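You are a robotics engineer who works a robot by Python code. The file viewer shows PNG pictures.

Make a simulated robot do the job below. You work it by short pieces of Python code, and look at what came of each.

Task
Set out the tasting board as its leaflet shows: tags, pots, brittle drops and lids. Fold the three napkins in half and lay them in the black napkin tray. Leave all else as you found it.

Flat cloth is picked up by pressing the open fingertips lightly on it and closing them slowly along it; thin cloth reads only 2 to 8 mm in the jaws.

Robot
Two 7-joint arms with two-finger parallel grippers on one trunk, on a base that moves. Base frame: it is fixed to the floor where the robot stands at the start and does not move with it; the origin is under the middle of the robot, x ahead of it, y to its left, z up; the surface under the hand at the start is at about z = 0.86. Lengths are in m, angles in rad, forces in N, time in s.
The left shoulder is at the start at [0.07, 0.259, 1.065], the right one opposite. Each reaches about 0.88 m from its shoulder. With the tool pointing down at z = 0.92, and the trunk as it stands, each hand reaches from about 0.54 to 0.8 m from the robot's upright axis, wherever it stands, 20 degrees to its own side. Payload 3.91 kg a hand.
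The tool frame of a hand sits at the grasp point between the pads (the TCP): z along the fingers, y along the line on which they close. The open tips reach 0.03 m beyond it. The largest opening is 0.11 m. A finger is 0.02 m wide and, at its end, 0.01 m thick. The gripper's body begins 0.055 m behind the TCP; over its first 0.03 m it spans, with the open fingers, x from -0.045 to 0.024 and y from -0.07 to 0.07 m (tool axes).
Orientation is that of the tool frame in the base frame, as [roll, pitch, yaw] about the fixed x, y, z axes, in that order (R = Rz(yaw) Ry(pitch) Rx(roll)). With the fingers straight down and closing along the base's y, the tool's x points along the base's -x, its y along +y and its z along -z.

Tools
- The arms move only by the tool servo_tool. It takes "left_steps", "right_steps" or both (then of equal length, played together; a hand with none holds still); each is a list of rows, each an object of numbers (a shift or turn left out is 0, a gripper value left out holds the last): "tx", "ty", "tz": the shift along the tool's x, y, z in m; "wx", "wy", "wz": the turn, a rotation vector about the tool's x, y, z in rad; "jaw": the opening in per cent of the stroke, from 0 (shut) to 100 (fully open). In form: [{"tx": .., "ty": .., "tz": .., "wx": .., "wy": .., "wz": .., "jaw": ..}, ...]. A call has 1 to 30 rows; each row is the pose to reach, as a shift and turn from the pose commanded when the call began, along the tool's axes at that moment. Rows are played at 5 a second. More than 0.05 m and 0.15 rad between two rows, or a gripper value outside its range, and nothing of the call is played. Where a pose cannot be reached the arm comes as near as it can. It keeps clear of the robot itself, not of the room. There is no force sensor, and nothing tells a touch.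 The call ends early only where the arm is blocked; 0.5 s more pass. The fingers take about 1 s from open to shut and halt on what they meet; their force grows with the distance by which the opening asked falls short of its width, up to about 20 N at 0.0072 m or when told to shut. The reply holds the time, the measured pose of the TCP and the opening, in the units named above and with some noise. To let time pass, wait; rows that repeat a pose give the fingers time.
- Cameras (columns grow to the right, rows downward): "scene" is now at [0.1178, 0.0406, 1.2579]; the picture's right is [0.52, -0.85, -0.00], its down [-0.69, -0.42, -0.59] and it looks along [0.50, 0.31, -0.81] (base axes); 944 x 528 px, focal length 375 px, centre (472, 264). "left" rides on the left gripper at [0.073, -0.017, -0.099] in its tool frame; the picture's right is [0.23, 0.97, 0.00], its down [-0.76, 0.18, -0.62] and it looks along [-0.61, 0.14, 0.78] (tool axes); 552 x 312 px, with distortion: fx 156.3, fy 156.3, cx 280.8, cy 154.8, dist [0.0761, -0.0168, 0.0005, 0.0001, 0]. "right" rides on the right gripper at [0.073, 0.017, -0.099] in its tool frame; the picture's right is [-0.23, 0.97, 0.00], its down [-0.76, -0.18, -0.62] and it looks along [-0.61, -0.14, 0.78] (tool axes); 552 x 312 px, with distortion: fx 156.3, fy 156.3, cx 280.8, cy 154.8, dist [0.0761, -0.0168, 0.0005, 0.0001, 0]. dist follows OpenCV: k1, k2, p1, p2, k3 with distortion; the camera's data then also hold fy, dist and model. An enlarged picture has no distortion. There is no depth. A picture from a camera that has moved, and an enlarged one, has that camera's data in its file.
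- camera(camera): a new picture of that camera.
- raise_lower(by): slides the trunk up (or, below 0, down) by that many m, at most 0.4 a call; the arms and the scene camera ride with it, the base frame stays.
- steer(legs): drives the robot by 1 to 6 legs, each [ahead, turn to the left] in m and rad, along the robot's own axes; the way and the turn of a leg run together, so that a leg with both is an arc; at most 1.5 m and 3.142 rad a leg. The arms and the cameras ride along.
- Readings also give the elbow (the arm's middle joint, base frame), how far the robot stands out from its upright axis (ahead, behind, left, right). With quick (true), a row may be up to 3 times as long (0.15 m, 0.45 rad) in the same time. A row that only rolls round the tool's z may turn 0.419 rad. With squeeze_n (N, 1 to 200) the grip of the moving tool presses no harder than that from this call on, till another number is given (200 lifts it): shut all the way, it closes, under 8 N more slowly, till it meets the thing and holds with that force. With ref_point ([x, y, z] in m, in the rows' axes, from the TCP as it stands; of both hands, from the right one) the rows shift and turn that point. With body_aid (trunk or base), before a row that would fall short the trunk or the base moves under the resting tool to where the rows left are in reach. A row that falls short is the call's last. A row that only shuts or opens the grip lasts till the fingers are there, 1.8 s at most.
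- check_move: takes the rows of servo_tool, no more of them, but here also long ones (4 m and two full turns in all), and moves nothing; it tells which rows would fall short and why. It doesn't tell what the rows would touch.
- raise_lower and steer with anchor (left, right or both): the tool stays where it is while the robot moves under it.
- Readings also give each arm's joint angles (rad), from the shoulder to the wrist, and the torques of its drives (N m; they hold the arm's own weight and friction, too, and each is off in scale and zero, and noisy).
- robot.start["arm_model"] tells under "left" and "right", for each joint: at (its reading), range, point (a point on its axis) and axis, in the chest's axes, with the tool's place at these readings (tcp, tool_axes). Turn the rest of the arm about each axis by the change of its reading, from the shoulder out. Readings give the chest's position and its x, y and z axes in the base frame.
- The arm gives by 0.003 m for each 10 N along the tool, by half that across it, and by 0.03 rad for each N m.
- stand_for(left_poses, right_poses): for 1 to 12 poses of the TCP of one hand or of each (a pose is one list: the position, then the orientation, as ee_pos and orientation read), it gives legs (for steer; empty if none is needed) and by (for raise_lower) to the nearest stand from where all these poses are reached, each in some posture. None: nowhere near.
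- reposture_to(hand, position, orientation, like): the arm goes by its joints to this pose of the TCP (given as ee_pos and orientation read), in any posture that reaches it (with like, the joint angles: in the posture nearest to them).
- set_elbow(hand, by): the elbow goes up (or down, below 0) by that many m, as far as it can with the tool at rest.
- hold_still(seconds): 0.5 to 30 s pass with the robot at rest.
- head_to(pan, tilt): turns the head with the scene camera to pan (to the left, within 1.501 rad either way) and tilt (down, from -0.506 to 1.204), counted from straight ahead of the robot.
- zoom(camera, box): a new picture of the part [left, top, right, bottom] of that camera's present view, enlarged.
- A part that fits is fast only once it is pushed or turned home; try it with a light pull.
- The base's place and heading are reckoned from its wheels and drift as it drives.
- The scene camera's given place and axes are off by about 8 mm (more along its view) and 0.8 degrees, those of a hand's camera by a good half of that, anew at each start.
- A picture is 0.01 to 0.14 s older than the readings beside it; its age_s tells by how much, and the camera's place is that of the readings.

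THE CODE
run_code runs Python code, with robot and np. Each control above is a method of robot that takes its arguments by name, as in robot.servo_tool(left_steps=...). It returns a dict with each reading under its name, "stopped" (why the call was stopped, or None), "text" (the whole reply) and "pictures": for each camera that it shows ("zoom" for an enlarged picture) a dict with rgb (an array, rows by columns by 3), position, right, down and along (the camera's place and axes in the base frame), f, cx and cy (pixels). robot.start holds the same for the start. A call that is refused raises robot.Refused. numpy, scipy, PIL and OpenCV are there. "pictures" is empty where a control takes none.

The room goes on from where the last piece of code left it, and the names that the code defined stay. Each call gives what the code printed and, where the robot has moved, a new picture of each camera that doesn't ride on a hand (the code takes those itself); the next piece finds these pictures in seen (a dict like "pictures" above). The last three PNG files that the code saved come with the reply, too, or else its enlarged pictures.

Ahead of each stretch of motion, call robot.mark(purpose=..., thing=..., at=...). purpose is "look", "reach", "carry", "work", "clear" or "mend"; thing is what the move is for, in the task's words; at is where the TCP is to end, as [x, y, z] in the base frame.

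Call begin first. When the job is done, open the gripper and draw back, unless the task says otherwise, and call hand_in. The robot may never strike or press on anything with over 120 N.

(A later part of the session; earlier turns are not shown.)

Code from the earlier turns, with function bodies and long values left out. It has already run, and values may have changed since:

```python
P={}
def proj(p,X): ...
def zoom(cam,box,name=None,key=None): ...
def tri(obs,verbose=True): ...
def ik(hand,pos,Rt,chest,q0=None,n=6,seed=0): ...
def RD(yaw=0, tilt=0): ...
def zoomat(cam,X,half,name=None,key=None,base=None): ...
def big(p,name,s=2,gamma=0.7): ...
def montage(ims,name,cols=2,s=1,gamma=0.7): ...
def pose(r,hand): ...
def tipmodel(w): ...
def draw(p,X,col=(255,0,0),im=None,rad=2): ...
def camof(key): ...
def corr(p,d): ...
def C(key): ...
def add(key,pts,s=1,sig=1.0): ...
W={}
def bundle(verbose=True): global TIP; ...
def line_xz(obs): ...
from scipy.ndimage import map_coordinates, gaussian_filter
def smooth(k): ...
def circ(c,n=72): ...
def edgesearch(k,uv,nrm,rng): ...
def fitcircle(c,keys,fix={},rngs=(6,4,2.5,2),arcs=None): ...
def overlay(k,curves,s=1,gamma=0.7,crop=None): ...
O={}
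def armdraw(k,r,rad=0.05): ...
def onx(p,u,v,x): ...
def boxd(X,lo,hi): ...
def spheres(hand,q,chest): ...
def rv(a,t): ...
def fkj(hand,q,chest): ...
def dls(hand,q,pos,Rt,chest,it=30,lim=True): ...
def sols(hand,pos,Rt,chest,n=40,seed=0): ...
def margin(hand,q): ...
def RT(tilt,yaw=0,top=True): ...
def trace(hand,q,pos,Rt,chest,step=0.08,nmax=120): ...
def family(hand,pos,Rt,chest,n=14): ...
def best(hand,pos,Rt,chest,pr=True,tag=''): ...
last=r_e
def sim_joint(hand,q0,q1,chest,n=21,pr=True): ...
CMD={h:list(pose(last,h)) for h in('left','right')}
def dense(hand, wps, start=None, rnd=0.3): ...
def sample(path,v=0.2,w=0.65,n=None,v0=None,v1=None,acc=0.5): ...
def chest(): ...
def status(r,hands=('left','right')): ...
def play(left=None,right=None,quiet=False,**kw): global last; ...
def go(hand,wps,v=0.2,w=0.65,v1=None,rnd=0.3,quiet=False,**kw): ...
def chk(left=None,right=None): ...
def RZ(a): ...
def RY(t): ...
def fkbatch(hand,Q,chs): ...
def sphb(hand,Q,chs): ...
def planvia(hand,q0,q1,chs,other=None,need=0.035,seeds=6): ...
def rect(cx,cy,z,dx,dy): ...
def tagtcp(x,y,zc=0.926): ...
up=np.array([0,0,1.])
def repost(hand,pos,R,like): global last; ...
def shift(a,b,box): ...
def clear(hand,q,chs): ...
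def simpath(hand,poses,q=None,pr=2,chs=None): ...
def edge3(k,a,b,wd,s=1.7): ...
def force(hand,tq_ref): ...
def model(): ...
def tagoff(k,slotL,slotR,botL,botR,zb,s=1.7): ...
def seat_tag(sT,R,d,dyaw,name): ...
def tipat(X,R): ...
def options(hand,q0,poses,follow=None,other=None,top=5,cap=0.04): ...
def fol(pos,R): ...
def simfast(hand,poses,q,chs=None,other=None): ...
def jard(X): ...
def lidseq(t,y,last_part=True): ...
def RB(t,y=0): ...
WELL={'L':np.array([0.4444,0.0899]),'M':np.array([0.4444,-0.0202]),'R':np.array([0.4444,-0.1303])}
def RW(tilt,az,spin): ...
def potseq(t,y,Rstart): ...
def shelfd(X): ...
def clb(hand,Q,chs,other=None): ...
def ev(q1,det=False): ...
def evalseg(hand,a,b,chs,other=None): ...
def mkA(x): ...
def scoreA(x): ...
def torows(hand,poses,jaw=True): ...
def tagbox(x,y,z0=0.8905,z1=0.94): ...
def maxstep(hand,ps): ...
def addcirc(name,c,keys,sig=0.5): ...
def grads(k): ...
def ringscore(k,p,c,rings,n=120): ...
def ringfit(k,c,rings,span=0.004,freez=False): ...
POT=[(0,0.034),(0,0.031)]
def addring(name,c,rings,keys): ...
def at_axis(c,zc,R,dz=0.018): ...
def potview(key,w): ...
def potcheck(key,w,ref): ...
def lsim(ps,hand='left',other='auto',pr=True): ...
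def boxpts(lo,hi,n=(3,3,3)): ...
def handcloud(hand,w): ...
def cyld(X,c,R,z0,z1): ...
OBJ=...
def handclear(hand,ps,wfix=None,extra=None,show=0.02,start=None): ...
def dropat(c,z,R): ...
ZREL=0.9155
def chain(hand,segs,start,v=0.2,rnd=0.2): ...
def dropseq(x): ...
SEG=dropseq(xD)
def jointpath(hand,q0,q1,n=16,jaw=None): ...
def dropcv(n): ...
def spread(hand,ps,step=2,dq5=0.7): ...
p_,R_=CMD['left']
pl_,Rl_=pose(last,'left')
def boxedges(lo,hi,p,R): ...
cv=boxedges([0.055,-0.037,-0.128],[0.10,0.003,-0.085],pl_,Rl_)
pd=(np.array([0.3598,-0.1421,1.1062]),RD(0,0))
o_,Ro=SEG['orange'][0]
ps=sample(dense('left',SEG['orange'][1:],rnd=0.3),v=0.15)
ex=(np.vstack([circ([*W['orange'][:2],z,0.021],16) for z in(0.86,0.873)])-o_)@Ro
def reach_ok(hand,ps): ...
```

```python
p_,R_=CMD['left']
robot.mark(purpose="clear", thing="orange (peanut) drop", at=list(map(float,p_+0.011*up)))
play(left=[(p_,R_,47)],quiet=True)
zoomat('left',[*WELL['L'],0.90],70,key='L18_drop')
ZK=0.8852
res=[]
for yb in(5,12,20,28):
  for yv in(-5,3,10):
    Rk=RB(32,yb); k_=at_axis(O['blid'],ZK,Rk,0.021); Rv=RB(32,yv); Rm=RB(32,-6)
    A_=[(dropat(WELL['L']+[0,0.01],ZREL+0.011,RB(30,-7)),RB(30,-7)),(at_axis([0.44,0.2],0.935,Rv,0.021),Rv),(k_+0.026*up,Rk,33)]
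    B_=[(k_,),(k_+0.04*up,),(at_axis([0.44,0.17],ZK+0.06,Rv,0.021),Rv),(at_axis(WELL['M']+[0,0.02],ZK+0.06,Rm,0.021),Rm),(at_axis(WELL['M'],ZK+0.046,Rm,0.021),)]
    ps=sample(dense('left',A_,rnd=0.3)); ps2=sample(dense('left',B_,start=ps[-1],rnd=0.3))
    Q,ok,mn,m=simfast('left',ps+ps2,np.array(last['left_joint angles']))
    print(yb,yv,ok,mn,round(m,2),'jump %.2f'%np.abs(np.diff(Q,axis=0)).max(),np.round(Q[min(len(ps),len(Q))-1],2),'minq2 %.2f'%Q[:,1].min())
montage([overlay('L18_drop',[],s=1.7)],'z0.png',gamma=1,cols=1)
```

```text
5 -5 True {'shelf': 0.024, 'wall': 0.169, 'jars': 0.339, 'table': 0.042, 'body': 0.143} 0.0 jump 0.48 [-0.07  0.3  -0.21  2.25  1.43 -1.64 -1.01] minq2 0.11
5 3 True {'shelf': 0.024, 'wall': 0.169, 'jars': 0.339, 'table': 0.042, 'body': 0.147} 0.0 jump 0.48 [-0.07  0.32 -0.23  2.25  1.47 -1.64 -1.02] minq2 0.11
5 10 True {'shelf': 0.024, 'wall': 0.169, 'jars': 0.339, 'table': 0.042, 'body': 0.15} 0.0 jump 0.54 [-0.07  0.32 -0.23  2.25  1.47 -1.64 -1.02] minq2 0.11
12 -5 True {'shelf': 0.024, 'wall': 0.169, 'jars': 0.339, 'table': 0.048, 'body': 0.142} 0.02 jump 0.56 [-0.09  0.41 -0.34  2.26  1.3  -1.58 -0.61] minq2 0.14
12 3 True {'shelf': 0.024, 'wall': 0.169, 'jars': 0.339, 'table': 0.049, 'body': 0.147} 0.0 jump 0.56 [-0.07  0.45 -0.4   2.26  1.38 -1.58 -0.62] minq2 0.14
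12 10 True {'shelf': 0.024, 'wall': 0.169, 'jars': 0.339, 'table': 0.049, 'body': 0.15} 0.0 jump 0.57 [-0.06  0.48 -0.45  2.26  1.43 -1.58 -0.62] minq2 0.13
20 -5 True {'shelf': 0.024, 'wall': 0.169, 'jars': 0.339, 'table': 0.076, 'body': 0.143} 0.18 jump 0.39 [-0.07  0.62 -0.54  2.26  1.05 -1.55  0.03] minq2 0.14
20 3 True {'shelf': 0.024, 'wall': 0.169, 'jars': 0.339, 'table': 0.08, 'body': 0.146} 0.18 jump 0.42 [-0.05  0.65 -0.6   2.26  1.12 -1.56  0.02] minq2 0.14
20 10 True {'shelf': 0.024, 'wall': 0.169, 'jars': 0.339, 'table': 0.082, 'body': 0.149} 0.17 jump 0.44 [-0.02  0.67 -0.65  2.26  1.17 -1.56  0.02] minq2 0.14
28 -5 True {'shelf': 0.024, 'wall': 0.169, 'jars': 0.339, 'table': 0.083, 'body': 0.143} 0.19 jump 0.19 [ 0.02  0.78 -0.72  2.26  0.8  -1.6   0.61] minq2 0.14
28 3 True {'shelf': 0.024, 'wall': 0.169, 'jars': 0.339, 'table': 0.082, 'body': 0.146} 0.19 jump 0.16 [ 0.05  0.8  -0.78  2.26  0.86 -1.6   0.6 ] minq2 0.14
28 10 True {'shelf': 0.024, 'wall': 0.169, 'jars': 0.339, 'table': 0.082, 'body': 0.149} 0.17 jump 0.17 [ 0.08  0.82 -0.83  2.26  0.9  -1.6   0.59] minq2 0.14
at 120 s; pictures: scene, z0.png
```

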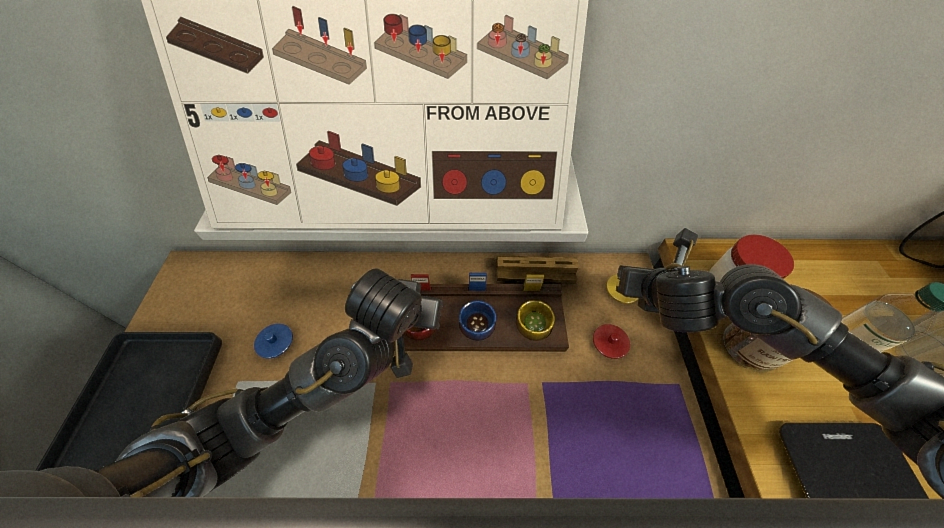

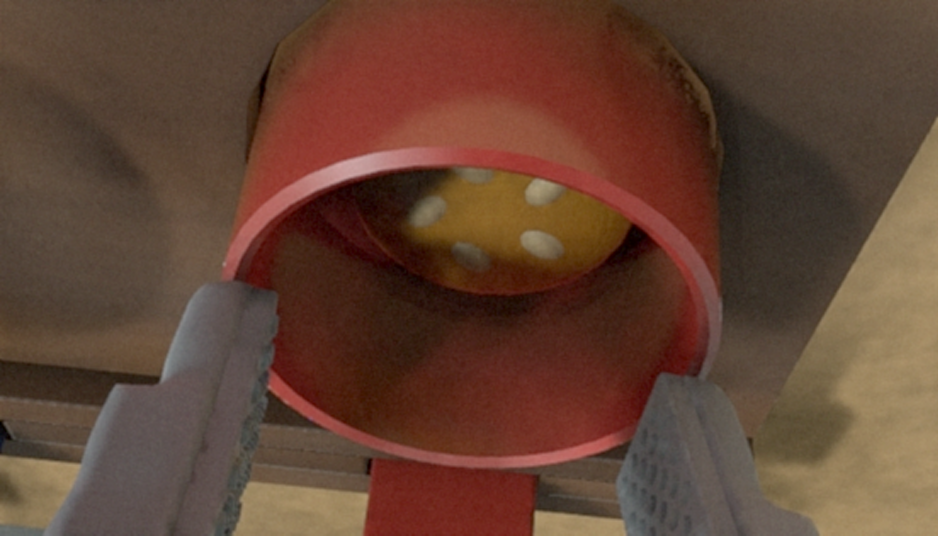

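```python
Rk=RB(32,28); k_=at_axis(O['blid'],ZK,Rk,0.021); Rv=RB(32,3); Rm=RB(32,-6)
A_=[(dropat(WELL['L']+[0,0.01],ZREL+0.011,RB(30,-7)),RB(30,-7)),(at_axis([0.44,0.2],0.935,Rv,0.021),Rv),(k_+0.026*up,Rk,33)]
ps=sample(dense('left',A_,rnd=0.3)); print(handclear('left',ps)); assert lsim(ps) and reach_ok('left',ps)
robot.mark(purpose="reach", thing="blue lid", at=list(map(float,k_)))
play(left=ps,squeeze_n=200)
zoom('scene',[385,265,575,365],None,'k_board')
POTC={}
for w in 'LMR':
    c,e=ringfit('k_board',[*WELL[w],0.912],POT); POTC[w]=c[:2]; print(w,(c[:2]-WELL[w])*1000,e)
zoomat('right',[*O['ylid'][:2],0.875],60,key='R20_lid'); zoomat('left',[*O['blid'][:2],0.872],65,key='L20_lid')
def lidcv(c,z0=0.86): return [circ([c[0],c[1],z0+0.010,0.035]),circ([c[0],c[1],z0+0.030,0.008],30)]
montage([overlay('R20_lid',lidcv(O['ylid']),s=1.7),overlay('L20_lid',lidcv(O['blid']),s=1.7)],'z0.png',gamma=1)
big(P['k_board'],'z1.png',1.3)
```

```text
{'bknob': 0.0102, 'rpot': 0.0035}
sim 10 True {'shelf': 0.024, 'wall': 0.169, 'jars': 0.455, 'table': 0.082, 'body': 0.15, 'other': 0.262} m 0.22 [ 0.05  0.8  -0.78  2.26  0.86 -1.6   0.6 ] jump 0.11
t 122.0 stopped None ["left joints allow a turn about the tool's z of: [3.665, -2.443]"] chest [-0.0, -0.0011, 1.3391]
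left [0.4037 0.3633 0.9287] err [-0.6  0.3 -0.3] [-0.005 -0.001 -0.003] w 0.0359 q [ 0.05  0.8  -0.78  2.26  0.88 -1.6   0.57] elb [0.106, 0.515, 1.061] shelf 0.056
L [-0.7996  0.2871] 0.44617342928493775
M [-0.8  0. ] 0.4472135954999581
R [0.8 0.8] 0.4472135954999581
at 122 s; pictures: scene, z0.png, z1.png
```

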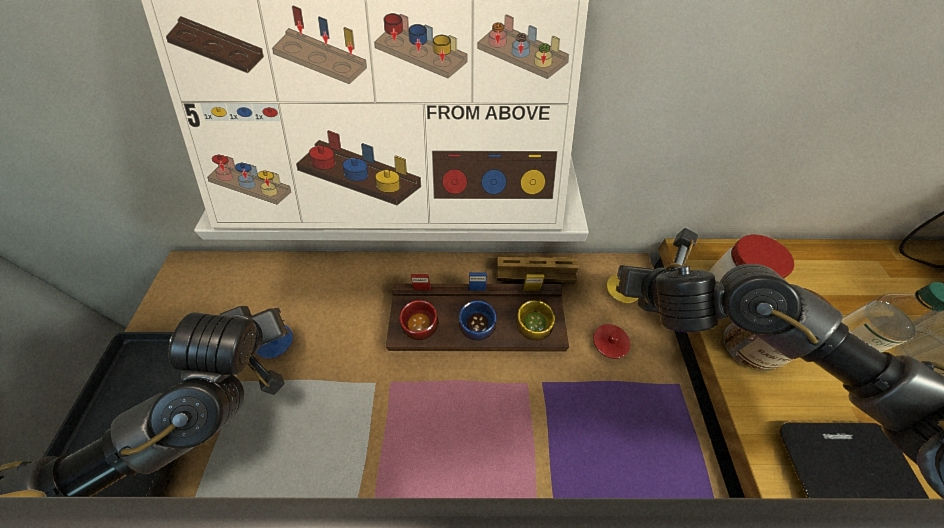

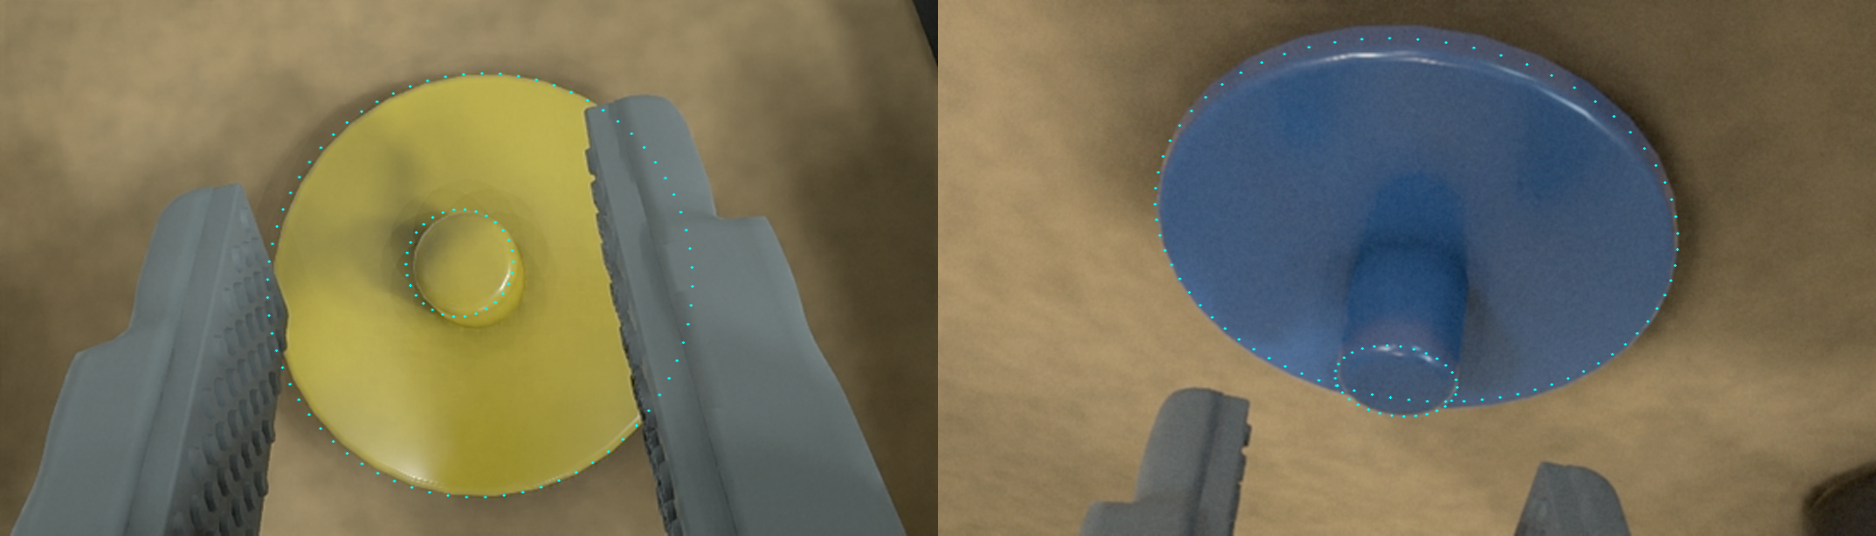

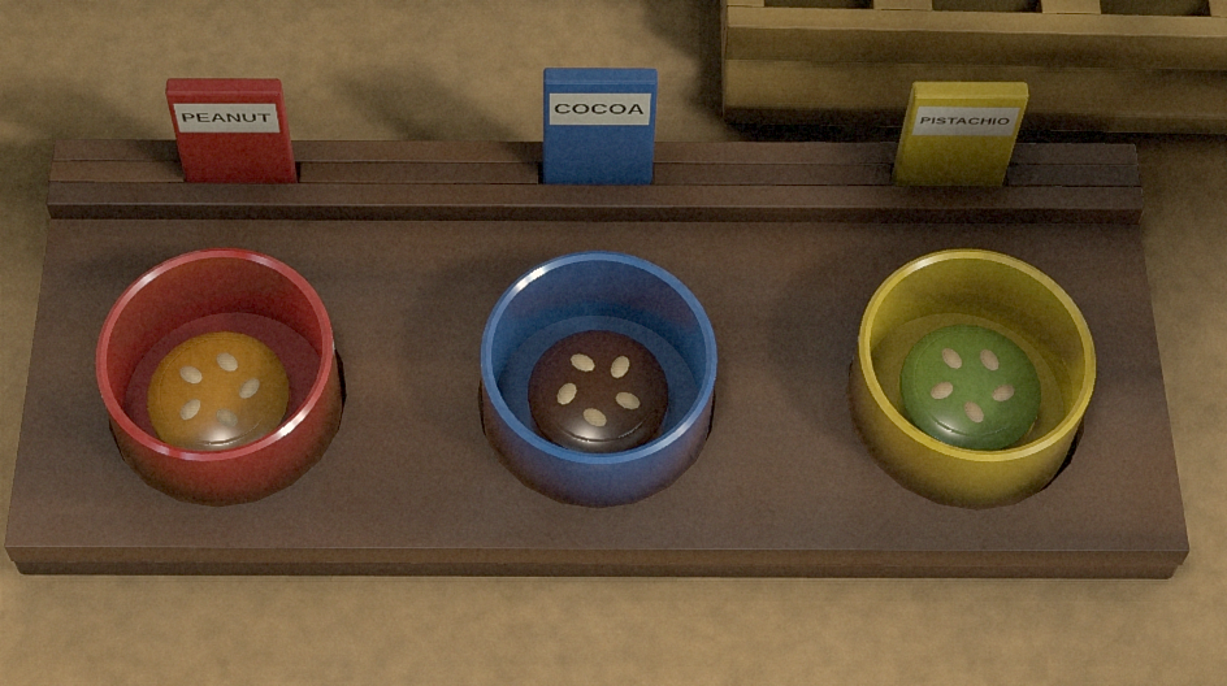

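```python
def ringscore(k,p,c,rings,n=120):
    gx,gy=grads(k); s=0
    for dz,R in rings:
        uv=proj(p,circ([c[0],c[1],c[2]+dz,R],n)); tg=np.roll(uv,-1,0)-np.roll(uv,1,0); nr=np.stack([tg[:,1],-tg[:,0]],1); nr/=np.linalg.norm(nr,axis=1)[:,None]
        co=[uv[:,1]-0.5,uv[:,0]-0.5]
        g=np.stack([map_coordinates(gx[...,ch_],co,order=1,cval=0)*nr[:,0]+map_coordinates(gy[...,ch_],co,order=1,cval=0)*nr[:,1] for ch_ in range(3)],1)
        s+=np.sqrt(np.linalg.norm(g,axis=1)).mean()
    return s
# the smoothing before gave gradients on a 0..1 scale; no cap now
for w in 'LMR':
    c,e=ringfit('k_board',[*WELL[w],0.912],POT,span=0.002); POTC[w]=c[:2]; print(w,(c[:2]-WELL[w])*1000,e)
LID=[(0,0.0348)]
c,e=ringfit('R20_lid',[*O['ylid'][:2],0.8685],LID,span=0.003); print('ylid',c,(c[:2]-O['ylid'][:2])*1000)
RP=CMD['right'][1]; ZK2=0.8856
gl=at_axis(c,ZK2,RP,0.021); Rt_=RT(43,-2); tl=at_axis(POTC['R'],ZK2+0.046,Rt_,0.021)
ps1=sample(dense('right',[(gl,RP,30)]),v=0.09)+[(gl,RP,0)]
ps2=sample(dense('right',[(gl+0.05*up,),(tl+0.018*up+[0.005,-0.05,0],Rt_),(tl+0.0105*up,)],start=(gl,RP,0),rnd=0.3),v=0.17)
keep={n:OBJ.pop(n) for n in('ylid','yknob')}
lidpts=lambda c,p,R:(np.vstack([circ([c[0],c[1],0.866,0.035],24),circ([c[0],c[1],0.86,0.031],24)])-p)@R
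print(handclear('right',ps1[:-1]),handclear('right',ps2[1:],wfix=0.016,extra=lidpts(c,gl,RP),start=ps2[0][:2]))
assert lsim(ps1+ps2,'right') and reach_ok('right',ps1+ps2)
robot.mark(purpose="reach", thing="yellow lid", at=list(map(float,gl)))
play(right=ps1)
```

```text
L [-0.9274  0.2212] 0.6412764304203702
M [-0.811  -0.1126] 0.6626426190383201
R [0.3988 0.8562] 0.7487370607435969
ylid [ 0.5329 -0.3276  0.8685] [ 0.0391 -0.6137]
{'table': 0.0122} {'ypot': 0.0045}
sim 14 False {'shelf': -0.006, 'wall': 0.081, 'jars': 0.019, 'table': 0.097, 'body': 0.141, 'other': 0.335} m 0.00 [ 1.59 -0.06 -2.57  2.25 -1.47 -1.09  1.11] jump 1.18
Traceback (most recent call last):
  File "code96", line 22, in <module>
    assert lsim(ps1+ps2,'right') and reach_ok('right',ps1+ps2)
           ^^^^^^^^^^^^^^^^^^^^^^^^^^^^^^^^^^^^^^^^^^^^^^^^^^^
AssertionError
at 122 s; pictures: none, as the robot has not moved
```

```python
qn=np.array(last['right_joint angles']); qn,_=dls('right',qn,*CMD['right'],chest())
T=trace('right',qn,*CMD['right'],chest()); res=[]
def yl(yg,yv,yt):
    Rg_=RT(43,yg); gl=at_axis(c,ZK2,Rg_,0.021); Rt_=RT(43,yt); Rv=RT(43,yv); tl=at_axis(POTC['R'],ZK2+0.046,Rt_,0.021)
    ps1=sample(dense('right',[(gl,Rg_,30)]),v=0.09)+[(gl,Rg_,0)]
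    ps2=sample(dense('right',[(gl+0.05*up,),(at_axis([0.48,-0.23],ZK2+0.06,Rv,0.021),Rv),(tl+0.018*up+[0.003,-0.03,0],Rt_),(tl+0.0105*up,)],start=(gl,Rg_,0),rnd=0.3),v=0.17)
    return ps1,ps2,gl,Rg_,tl,Rt_
for i,q in [(-1,qn)]+list(enumerate(T))[::4]:
    for yg in(-14,-8,0):
        for yv,yt in((-12,-12),(-5,-5),(5,5),(15,15),(25,25),(25,10)):
            ps1,ps2,*_=yl(yg,yv,yt); Q,ok,mn,m=simfast('right',ps1+ps2,q)
            if ok: res.append((round(min(min(mn.values()),0.03)+0.05*min(m,0.2)-0.02*np.abs(np.diff(Q,axis=0)).max(),4),i,np.round(fkj('right',q,chest())[3][3][2],3),(yg,yv,yt),mn,round(m,2),round(float(np.abs(np.diff(Q,axis=0)).max()),2),np.round(Q[-1],2)))
res.sort(key=lambda a:-a[0])
for o in res[:6]: print(o)
print('present posture:')
for o in [o for o in res if o[1]==-1][:6]: print(o)
```

```text
(np.float64(0.0359), 8, np.float64(1.273), (0, 25, 25), {'shelf': 0.053, 'wall': 0.088, 'jars': 0.029, 'table': 0.097, 'body': 0.163}, 0.22, 0.16, array([ 1.34,  0.59, -2.21,  2.27, -0.17, -1.19, -1.17]))
(np.float64(0.0355), 8, np.float64(1.273), (-8, 25, 25), {'shelf': 0.053, 'wall': 0.081, 'jars': 0.031, 'table': 0.097, 'body': 0.163}, 0.22, 0.23, array([ 1.32,  0.61, -2.17,  2.27, -0.2 , -1.19, -1.18]))
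(np.float64(0.0354), 12, np.float64(1.243), (-8, 25, 25), {'shelf': 0.053, 'wall': 0.081, 'jars': 0.031, 'table': 0.097, 'body': 0.163}, 0.22, 0.23, array([ 1.18,  0.67, -1.95,  2.27, -0.35, -1.19, -1.22]))
(np.float64(0.035), 48, np.float64(0.983), (-14, -5, -5), {'shelf': 0.051, 'wall': 0.075, 'jars': 0.032, 'table': 0.084, 'body': 0.15}, 0.25, 0.25, array([ 0.47,  0.47, -1.12,  2.22, -0.45, -1.75, -1.46]))
(np.float64(0.0348), 44, np.float64(1.001), (-14, -5, -5), {'shelf': 0.051, 'wall': 0.075, 'jars': 0.032, 'table': 0.087, 'body': 0.15}, 0.25, 0.26, array([ 0.4 ,  0.43, -1.  ,  2.22, -0.59, -1.76, -1.44]))
(np.float64(0.0343), 40, np.float64(1.028), (-14, -5, -5), {'shelf': 0.051, 'wall': 0.075, 'jars': 0.032, 'table': 0.085, 'body': 0.15}, 0.25, 0.29, array([ 0.33,  0.38, -0.87,  2.22, -0.74, -1.76, -1.42]))
present posture:
(np.float64(0.022), -1, np.float64(1.111), (-14, 25, 25), {'shelf': 0.053, 'wall': 0.075, 'jars': 0.022, 'table': 0.097, 'body': 0.163}, 0.22, 0.5, array([ 0.4 ,  0.57, -0.8 ,  2.27, -1.1 , -1.21, -1.41]))
(np.float64(0.0217), -1, np.float64(1.111), (-8, 25, 25), {'shelf': 0.053, 'wall': 0.081, 'jars': 0.019, 'table': 0.097, 'body': 0.163}, 0.22, 0.37, array([ 0.51,  0.63, -0.98,  2.27, -0.96, -1.21, -1.38]))
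(np.float64(0.0155), -1, np.float64(1.111), (0, 25, 25), {'shelf': 0.053, 'wall': 0.088, 'jars': 0.01, 'table': 0.097, 'body': 0.163}, 0.22, 0.22, array([ 0.56,  0.65, -1.05,  2.27, -0.91, -1.21, -1.37]))
(np.float64(0.0144), -1, np.float64(1.111), (-14, -12, -12), {'shelf': 0.048, 'wall': 0.075, 'jars': 0.022, 'table': 0.045, 'body': 0.148}, 0.05, 0.51, array([ 0.12,  0.01, -0.39,  2.17, -1.42, -1.92, -1.24]))
(np.float64(0.0119), -1, np.float64(1.111), (-14, -5, -5), {'shelf': 0.051, 'wall': 0.075, 'jars': 0.022, 'table': 0.044, 'body': 0.146}, 0.0, 0.5, array([ 0.1 ,  0.03, -0.33,  2.2 , -1.47, -1.8 , -1.33]))
(np.float64(0.0081), -1, np.float64(1.111), (-8, -12, -12), {'shelf': 0.048, 'wall': 0.081, 'jars': 0.019, 'table': 0.045, 'body': 0.145}, 0.0, 0.55, array([ 0.11, -0.02, -0.35,  2.16, -1.47, -1.93, -1.24]))
at 122 s; pictures: none, as the robot has not moved
```

```python
ps1,ps2,gl,Rg_,tl,Rt_=yl(-10,25,25)
print(handclear('right',ps1[:-1]),handclear('right',ps2[1:],wfix=0.016,extra=lidpts(c,gl,Rg_),start=ps2[0][:2]))
assert lsim(ps1+ps2,'right') and reach_ok('right',ps1+ps2)
robot.mark(purpose="reach", thing="yellow lid", at=list(map(float,gl)))
play(right=ps1)
assert 0.012<last['right_gripper_width']<0.018
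assert lsim(ps2,'right')
robot.mark(purpose="carry", thing="yellow lid", at=list(map(float,tl)))
play(right=ps2)
def lidcheck(hand,key,w,ref,zlid,refz=0.912,refr=None):
    K=hand[0].upper()+key
    zoomat(hand,[*POTC[w],zlid],85,key=K); zoomat(hand,[*POTC[ref],refz],80,key=K+'ref')
    ld,e1=ringfit(K,[*POTC[w],zlid],LID); kn,e2=ringfit(K,[*POTC[w],zlid+0.0205],[(0,0.0078)],span=0.003); rf,e3=ringfit(K+'ref',[*POTC[ref],refz],refr or POT,span=0.003)
    print('lid',np.round((ld[:2]-POTC[w])*1000,2),round(e1,2),'knob',np.round((kn[:2]-POTC[w])*1000,2),round(e2,2),'ref',np.round((rf[:2]-POTC[ref])*1000,2),round(e3,2))
    cv=[circ([*ld,0.0348]),circ([*kn,0.0078],30),circ([*rf,0.034])]
    montage([overlay(k,cv,s=1.7) for k in(K,K+'ref')],'z0.png',gamma=1)
    return (rf[:2]-POTC[ref])-(ld[:2]-POTC[w])
d=lidcheck('right','21_lid','R','M',0.8685+CMD['right'][0][2]-gl[2]); print(d)
```

```text
{'table': 0.0122} {'ypot': 0.0045}
sim 15 True {'shelf': 0.053, 'wall': 0.079, 'jars': 0.021, 'table': 0.097, 'body': 0.163, 'other': 0.338} m 0.22 [ 0.49  0.62 -0.94  2.27 -0.99 -1.21 -1.39] jump 0.41
t 123.7 stopped None ["right joints allow a turn about the tool's z of: [3.665, -2.443]"] chest [0.0, -0.0007, 1.3391]
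right [ 0.5193 -0.325   0.9016] err [0.5 0.1 0.6] [ 0.001 -0.001 -0.   ] w 0.0148 q [ 0.42  0.86 -0.96  1.95 -0.28 -1.15 -1.59] elb [0.195, -0.532, 1.105] shelf 0.150
sim 11 True {'shelf': 0.053, 'wall': 0.079, 'jars': 0.025, 'table': 0.116, 'body': 0.163, 'other': 0.338} m 0.22 [ 0.5   0.63 -0.96  2.27 -0.98 -1.21 -1.38] jump 0.41
t 126.4 stopped None ["right joints allow a turn about the tool's z of: [4.538, -1.571]"] chest [0.0001, -0.001, 1.3391]
right [ 0.432  -0.1354  0.9573] err [ 0.1 -0.3 -0.2] [-0.    -0.002 -0.004] w 0.0148 q [ 0.5   0.63 -0.96  2.27 -0.97 -1.21 -1.39] elb [0.239, -0.463, 1.065] shelf 0.054
lid [-0.37 -0.83] 0.27 knob [-1.31 -0.68] 0.21 ref [-0.04 -1.49] 0.61
[ 0.0003 -0.0007]
at 126 s; pictures: scene, z0.png
```

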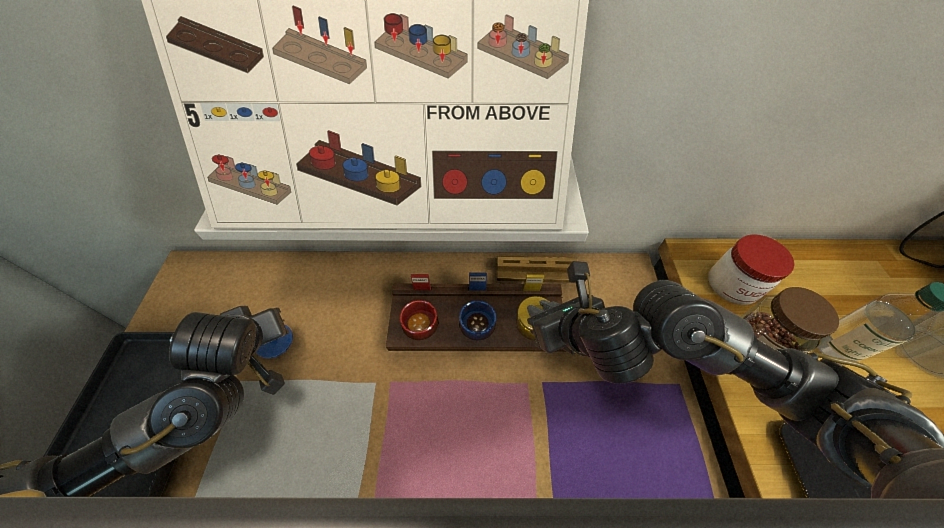

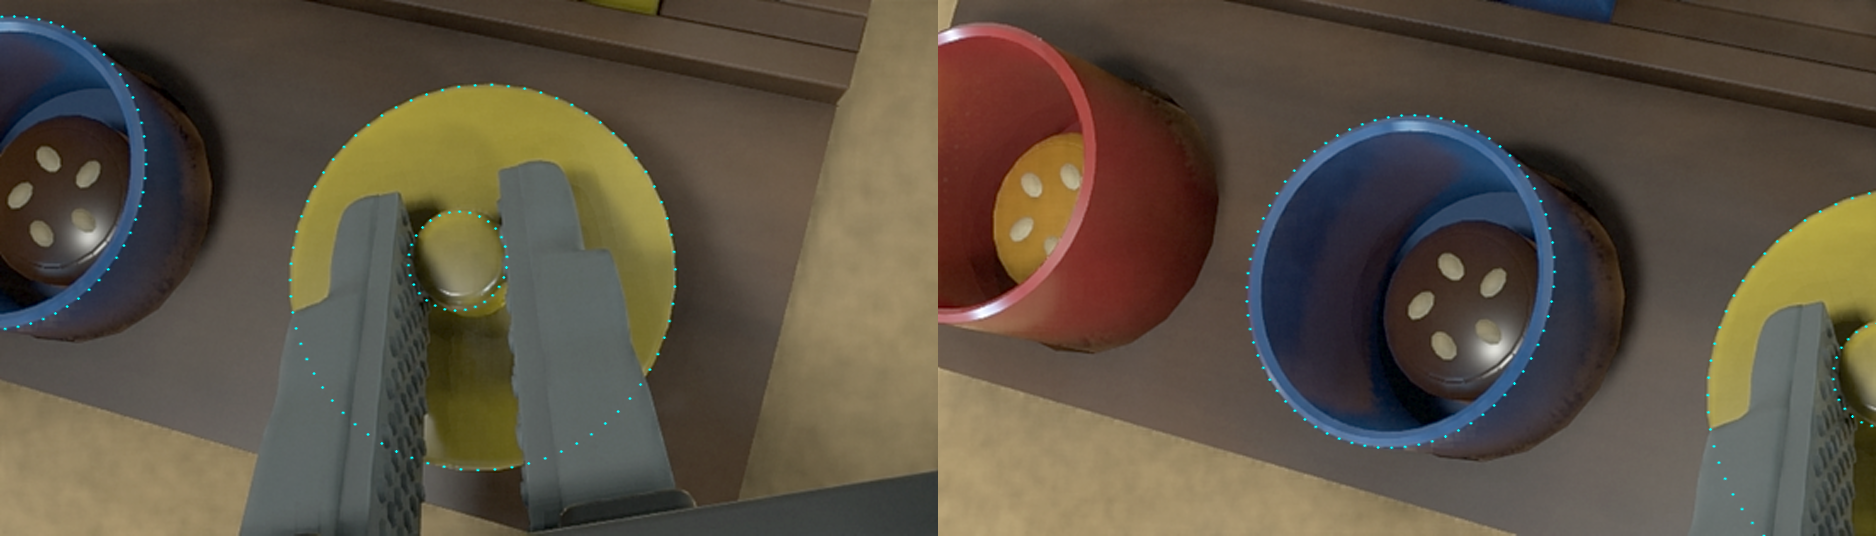

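```python
zl_=0.8685+CMD['right'][0][2]-gl[2]
zoom('scene',[455,275,613,363],None,'l_lid')
ld,e=ringfit('l_lid',[*POTC['R'],zl_],LID,span=0.003); rf,e3=ringfit('l_lid',[*POTC['M'],0.912],POT,span=0.002)
print('lid',(ld[:2]-POTC['R'])*1000,e,'ref',(rf[:2]-POTC['M'])*1000,e3)
print(ringfit('R21_lidref',[*POTC['M'],0.912],POT,span=0.003,freez=True),POTC['M'])
print(ringfit('R21_lid',[*POTC['R'],zl_],LID,span=0.003,freez=True),POTC['R'],zl_)
montage([overlay('l_lid',[circ([*ld,0.0348]),circ([*POTC['R'],0.912,0.034])],s=1.5,gamma=0.55)],'z0.png',gamma=1,cols=1)
```

```text
lid [ 0.4445 -0.156 ] 0.23383112864731503 ref [ 0.1316 -0.0475] 0.5887459538047137
(array([ 0.4437, -0.0206,  0.9107]), np.float64(0.6486573447832225)) [ 0.4437 -0.0201]
(array([ 0.4445, -0.1299,  0.9252]), np.float64(0.2685629425411129)) [ 0.4449 -0.1291] 0.925
at 126 s; pictures: z0.png
```

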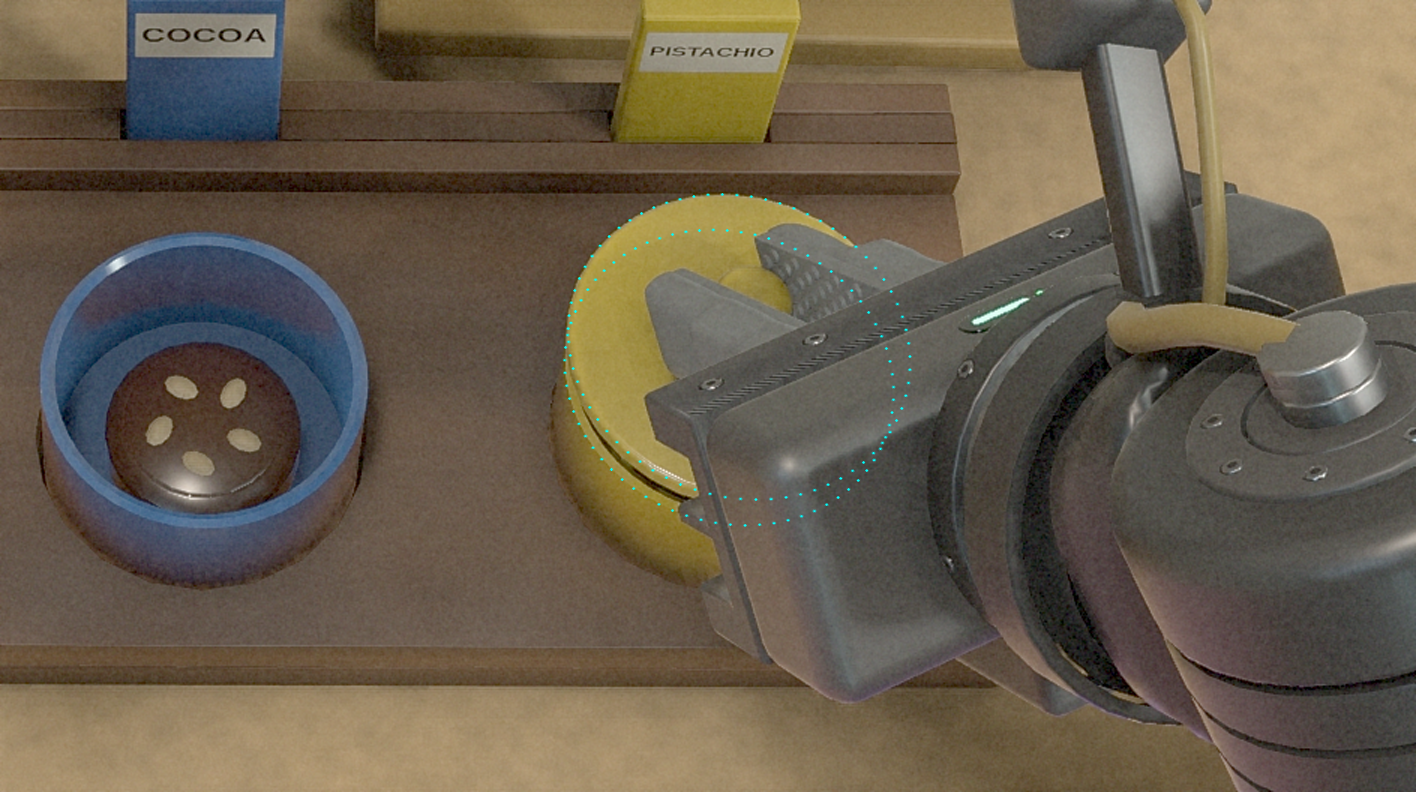

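```python
tl2=tl+[0.0,-0.0001,0]
tq0=np.array(last['right_joint torques'])
go('right',[(tl2-0.002*up,)],v=0.025,v1=0.012,rnd=0)
print('F',force('right',tq0),'rise over the table pose',last['right_ee_pos'][2]-0.9016)
zoom('scene',[490,285,590,345],None,'l_lid'); big(P['l_lid'],'z0.png',1.2,0.55)
```

```text
t 127.4 stopped None ["right joints allow a turn about the tool's z of: [5.236, -1.396]"] chest [-0.0005, -0.0008, 1.3392]
right [ 0.4319 -0.1349  0.9467] err [-0.   0.3  1.7] [ 0.001 -0.005 -0.004] w 0.0148 q [ 0.39  0.63 -0.92  2.24 -0.69 -1.21 -1.7 ] elb [0.209, -0.465, 1.051] shelf 0.065
F [4.5066 0.3868 2.7466] rise over the table pose 0.04510000000000003
at 127 s; pictures: scene, z0.png
```

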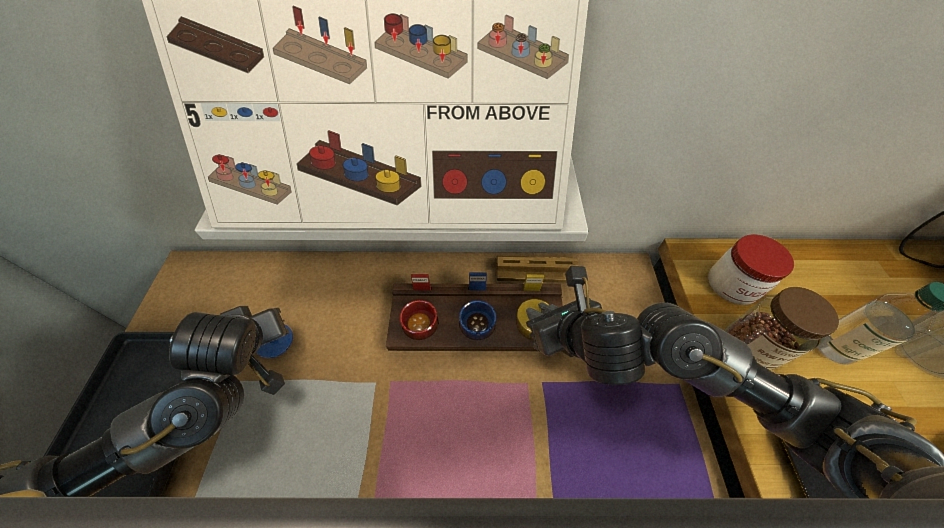

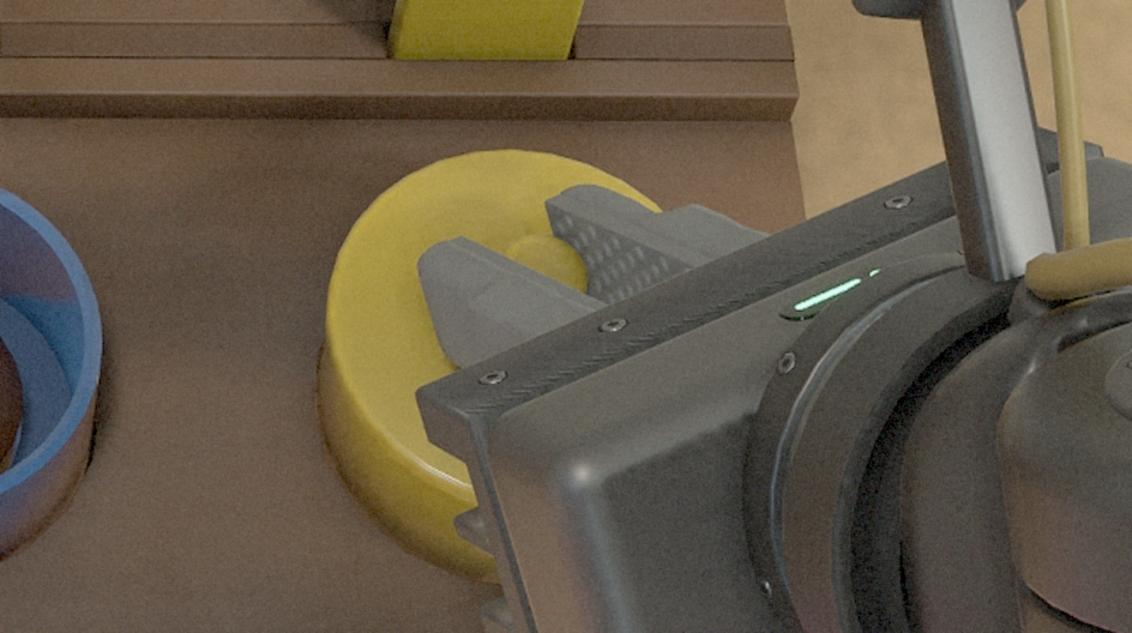

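```python
tq0=np.array(last['right_joint torques'])
robot.mark(purpose="work", thing="yellow lid", at=list(map(float,tl2)))
go('right',[(tl2-0.008*up,)],v=0.02,v1=0.012)
print('F more',force('right',tq0),'rise',last['right_ee_pos'][2]-0.9016)
zoom('scene',[490,285,590,345],None,'m1')
go('right',[(tl2+0.0035*up,)],v=0.025,v1=0.012)
print('rise',last['right_ee_pos'][2]-0.9016)
zoom('scene',[490,285,590,345],None,'m2')
montage([P[k]['rgb'][100:528,200:620] for k in('l_lid','m1','m2')],'z0.png',cols=3,s=1.5,gamma=0.5)
```

```text
t 128.0 stopped None ["right joints allow a turn about the tool's z of: [5.236, -1.222]"] chest [-0.0018, -0.0004, 1.3393]
right [ 0.4318 -0.1351  0.9463] err [-0.1  0.1  7.3] [ 0.008 -0.014 -0.004] w 0.0148 q [ 0.36  0.64 -0.92  2.24 -0.58 -1.2  -1.82] elb [0.198, -0.467, 1.048] shelf 0.066
F more [-0.7555  0.445  11.3341] rise 0.04470000000000007
t 129.1 stopped None ["right joints allow a turn about the tool's z of: [4.887, -1.396]"] chest [0.0002, -0.001, 1.339]
right [ 0.4315 -0.1355  0.9506] err [-0.4 -0.3  0.1] [-0.    -0.002 -0.004] w 0.0148 q [ 0.42  0.63 -0.92  2.25 -0.82 -1.21 -1.58] elb [0.218, -0.464, 1.055] shelf 0.061
rise 0.049000000000000044
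at 129 s; pictures: scene, z0.png
```

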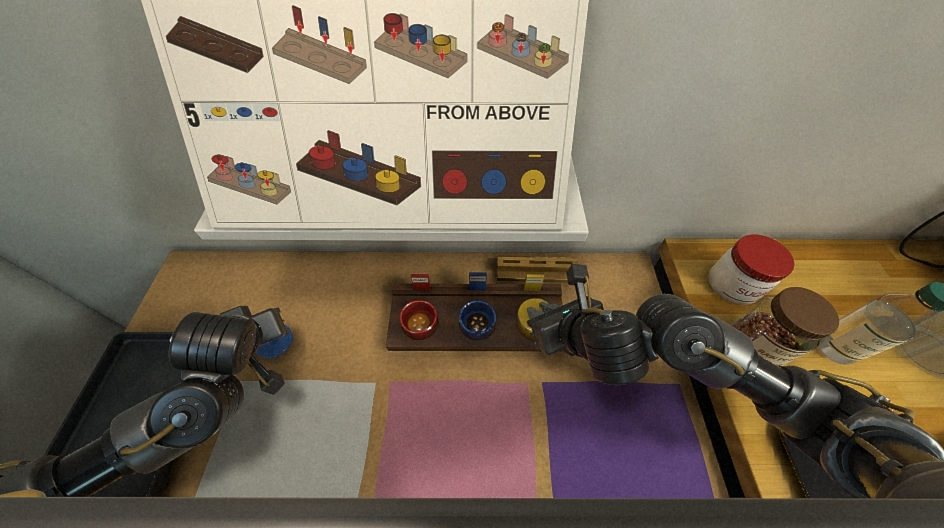

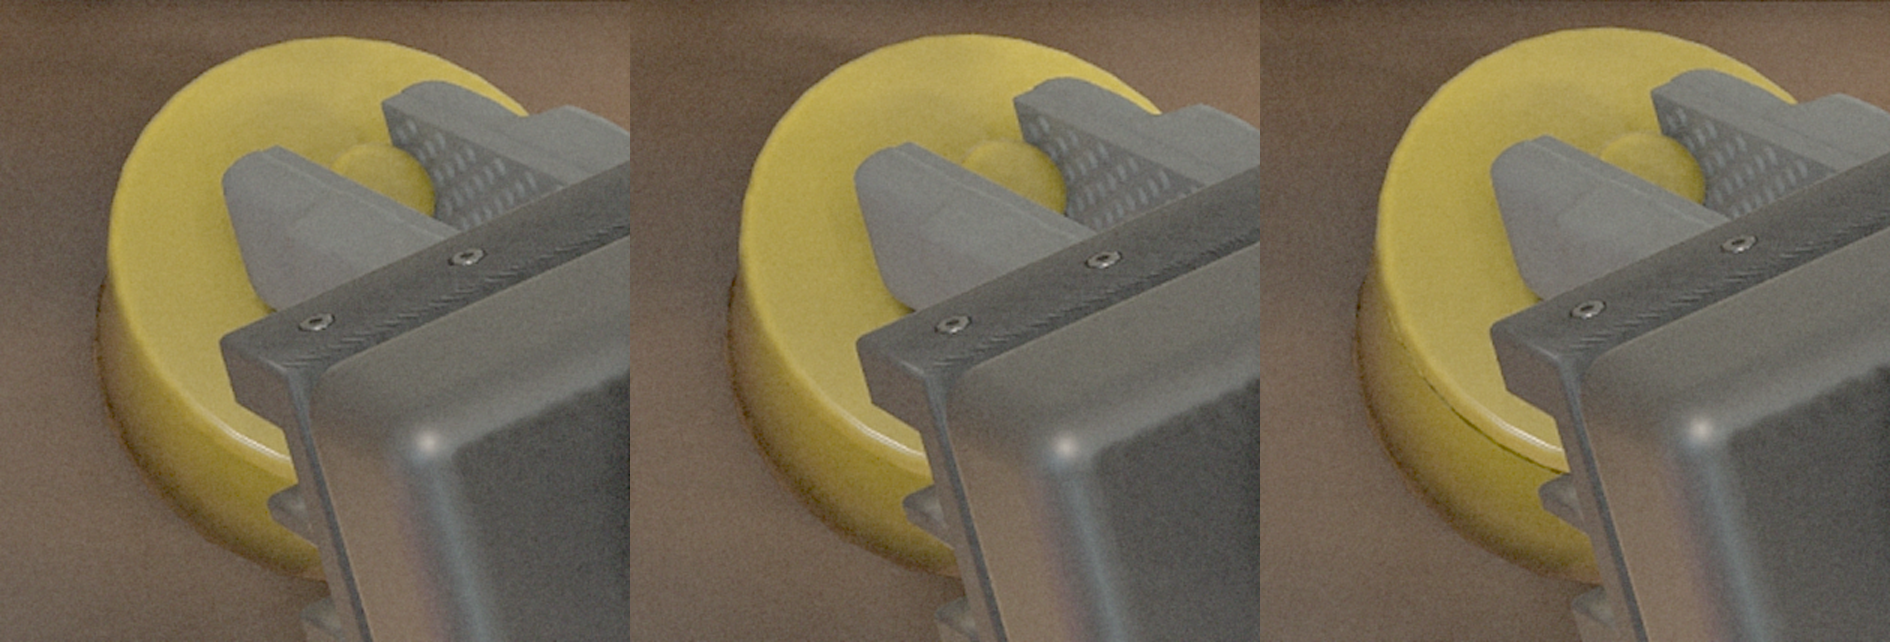

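```python
ps=sample(dense('right',[(tl2+0.010*up,)]),v=0.03)+sample(dense('right',[(tl2-0.0175*up,)],start=(tl2+0.010*up,Rt_,0)),v=0.025,v1=0.012)
play(right=ps)
print('F more',force('right',tq0),'rise',last['right_ee_pos'][2]-0.9016)
zoom('scene',[490,285,590,345],None,'m1'); zoomat('right',[*POTC['R'],0.92],70,key='R22')
go('right',[(tl2+0.0035*up,)],v=0.035,v1=0.012)
print('rise',last['right_ee_pos'][2]-0.9016)
zoom('scene',[490,285,590,345],None,'m2')
montage([P[k]['rgb'][100:528,200:620] for k in('l_lid','m1','m2')],'z0.png',cols=3,s=1.5,gamma=0.5)
```

```text
t 131.1 stopped None ["right joints allow a turn about the tool's z of: [4.189, -1.222]"] chest [-0.0037, -0.0001, 1.34]
right [ 0.4317 -0.135   0.9456] err [-0.2  0.2 16.1] [ 0.016 -0.033 -0.006] w 0.0148 q [ 0.29  0.63 -0.89  2.23 -0.4  -1.18 -2.02] elb [0.18, -0.465, 1.039] shelf 0.068
F more [-1.1114 -2.7982 30.9039] rise 0.04400000000000004
t 132.3 stopped None ["right joints allow a turn about the tool's z of: [4.887, -1.396]"] chest [0.0003, -0.0008, 1.3394]
right [ 0.4321 -0.1348  0.95  ] err [ 0.2  0.4 -0.5] [-0.     0.     0.001] w 0.0152 q [ 0.41  0.62 -0.9   2.25 -0.82 -1.2  -1.6 ] elb [0.215, -0.462, 1.052] shelf 0.061
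rise 0.0484
at 132 s; pictures: scene, z0.png
```

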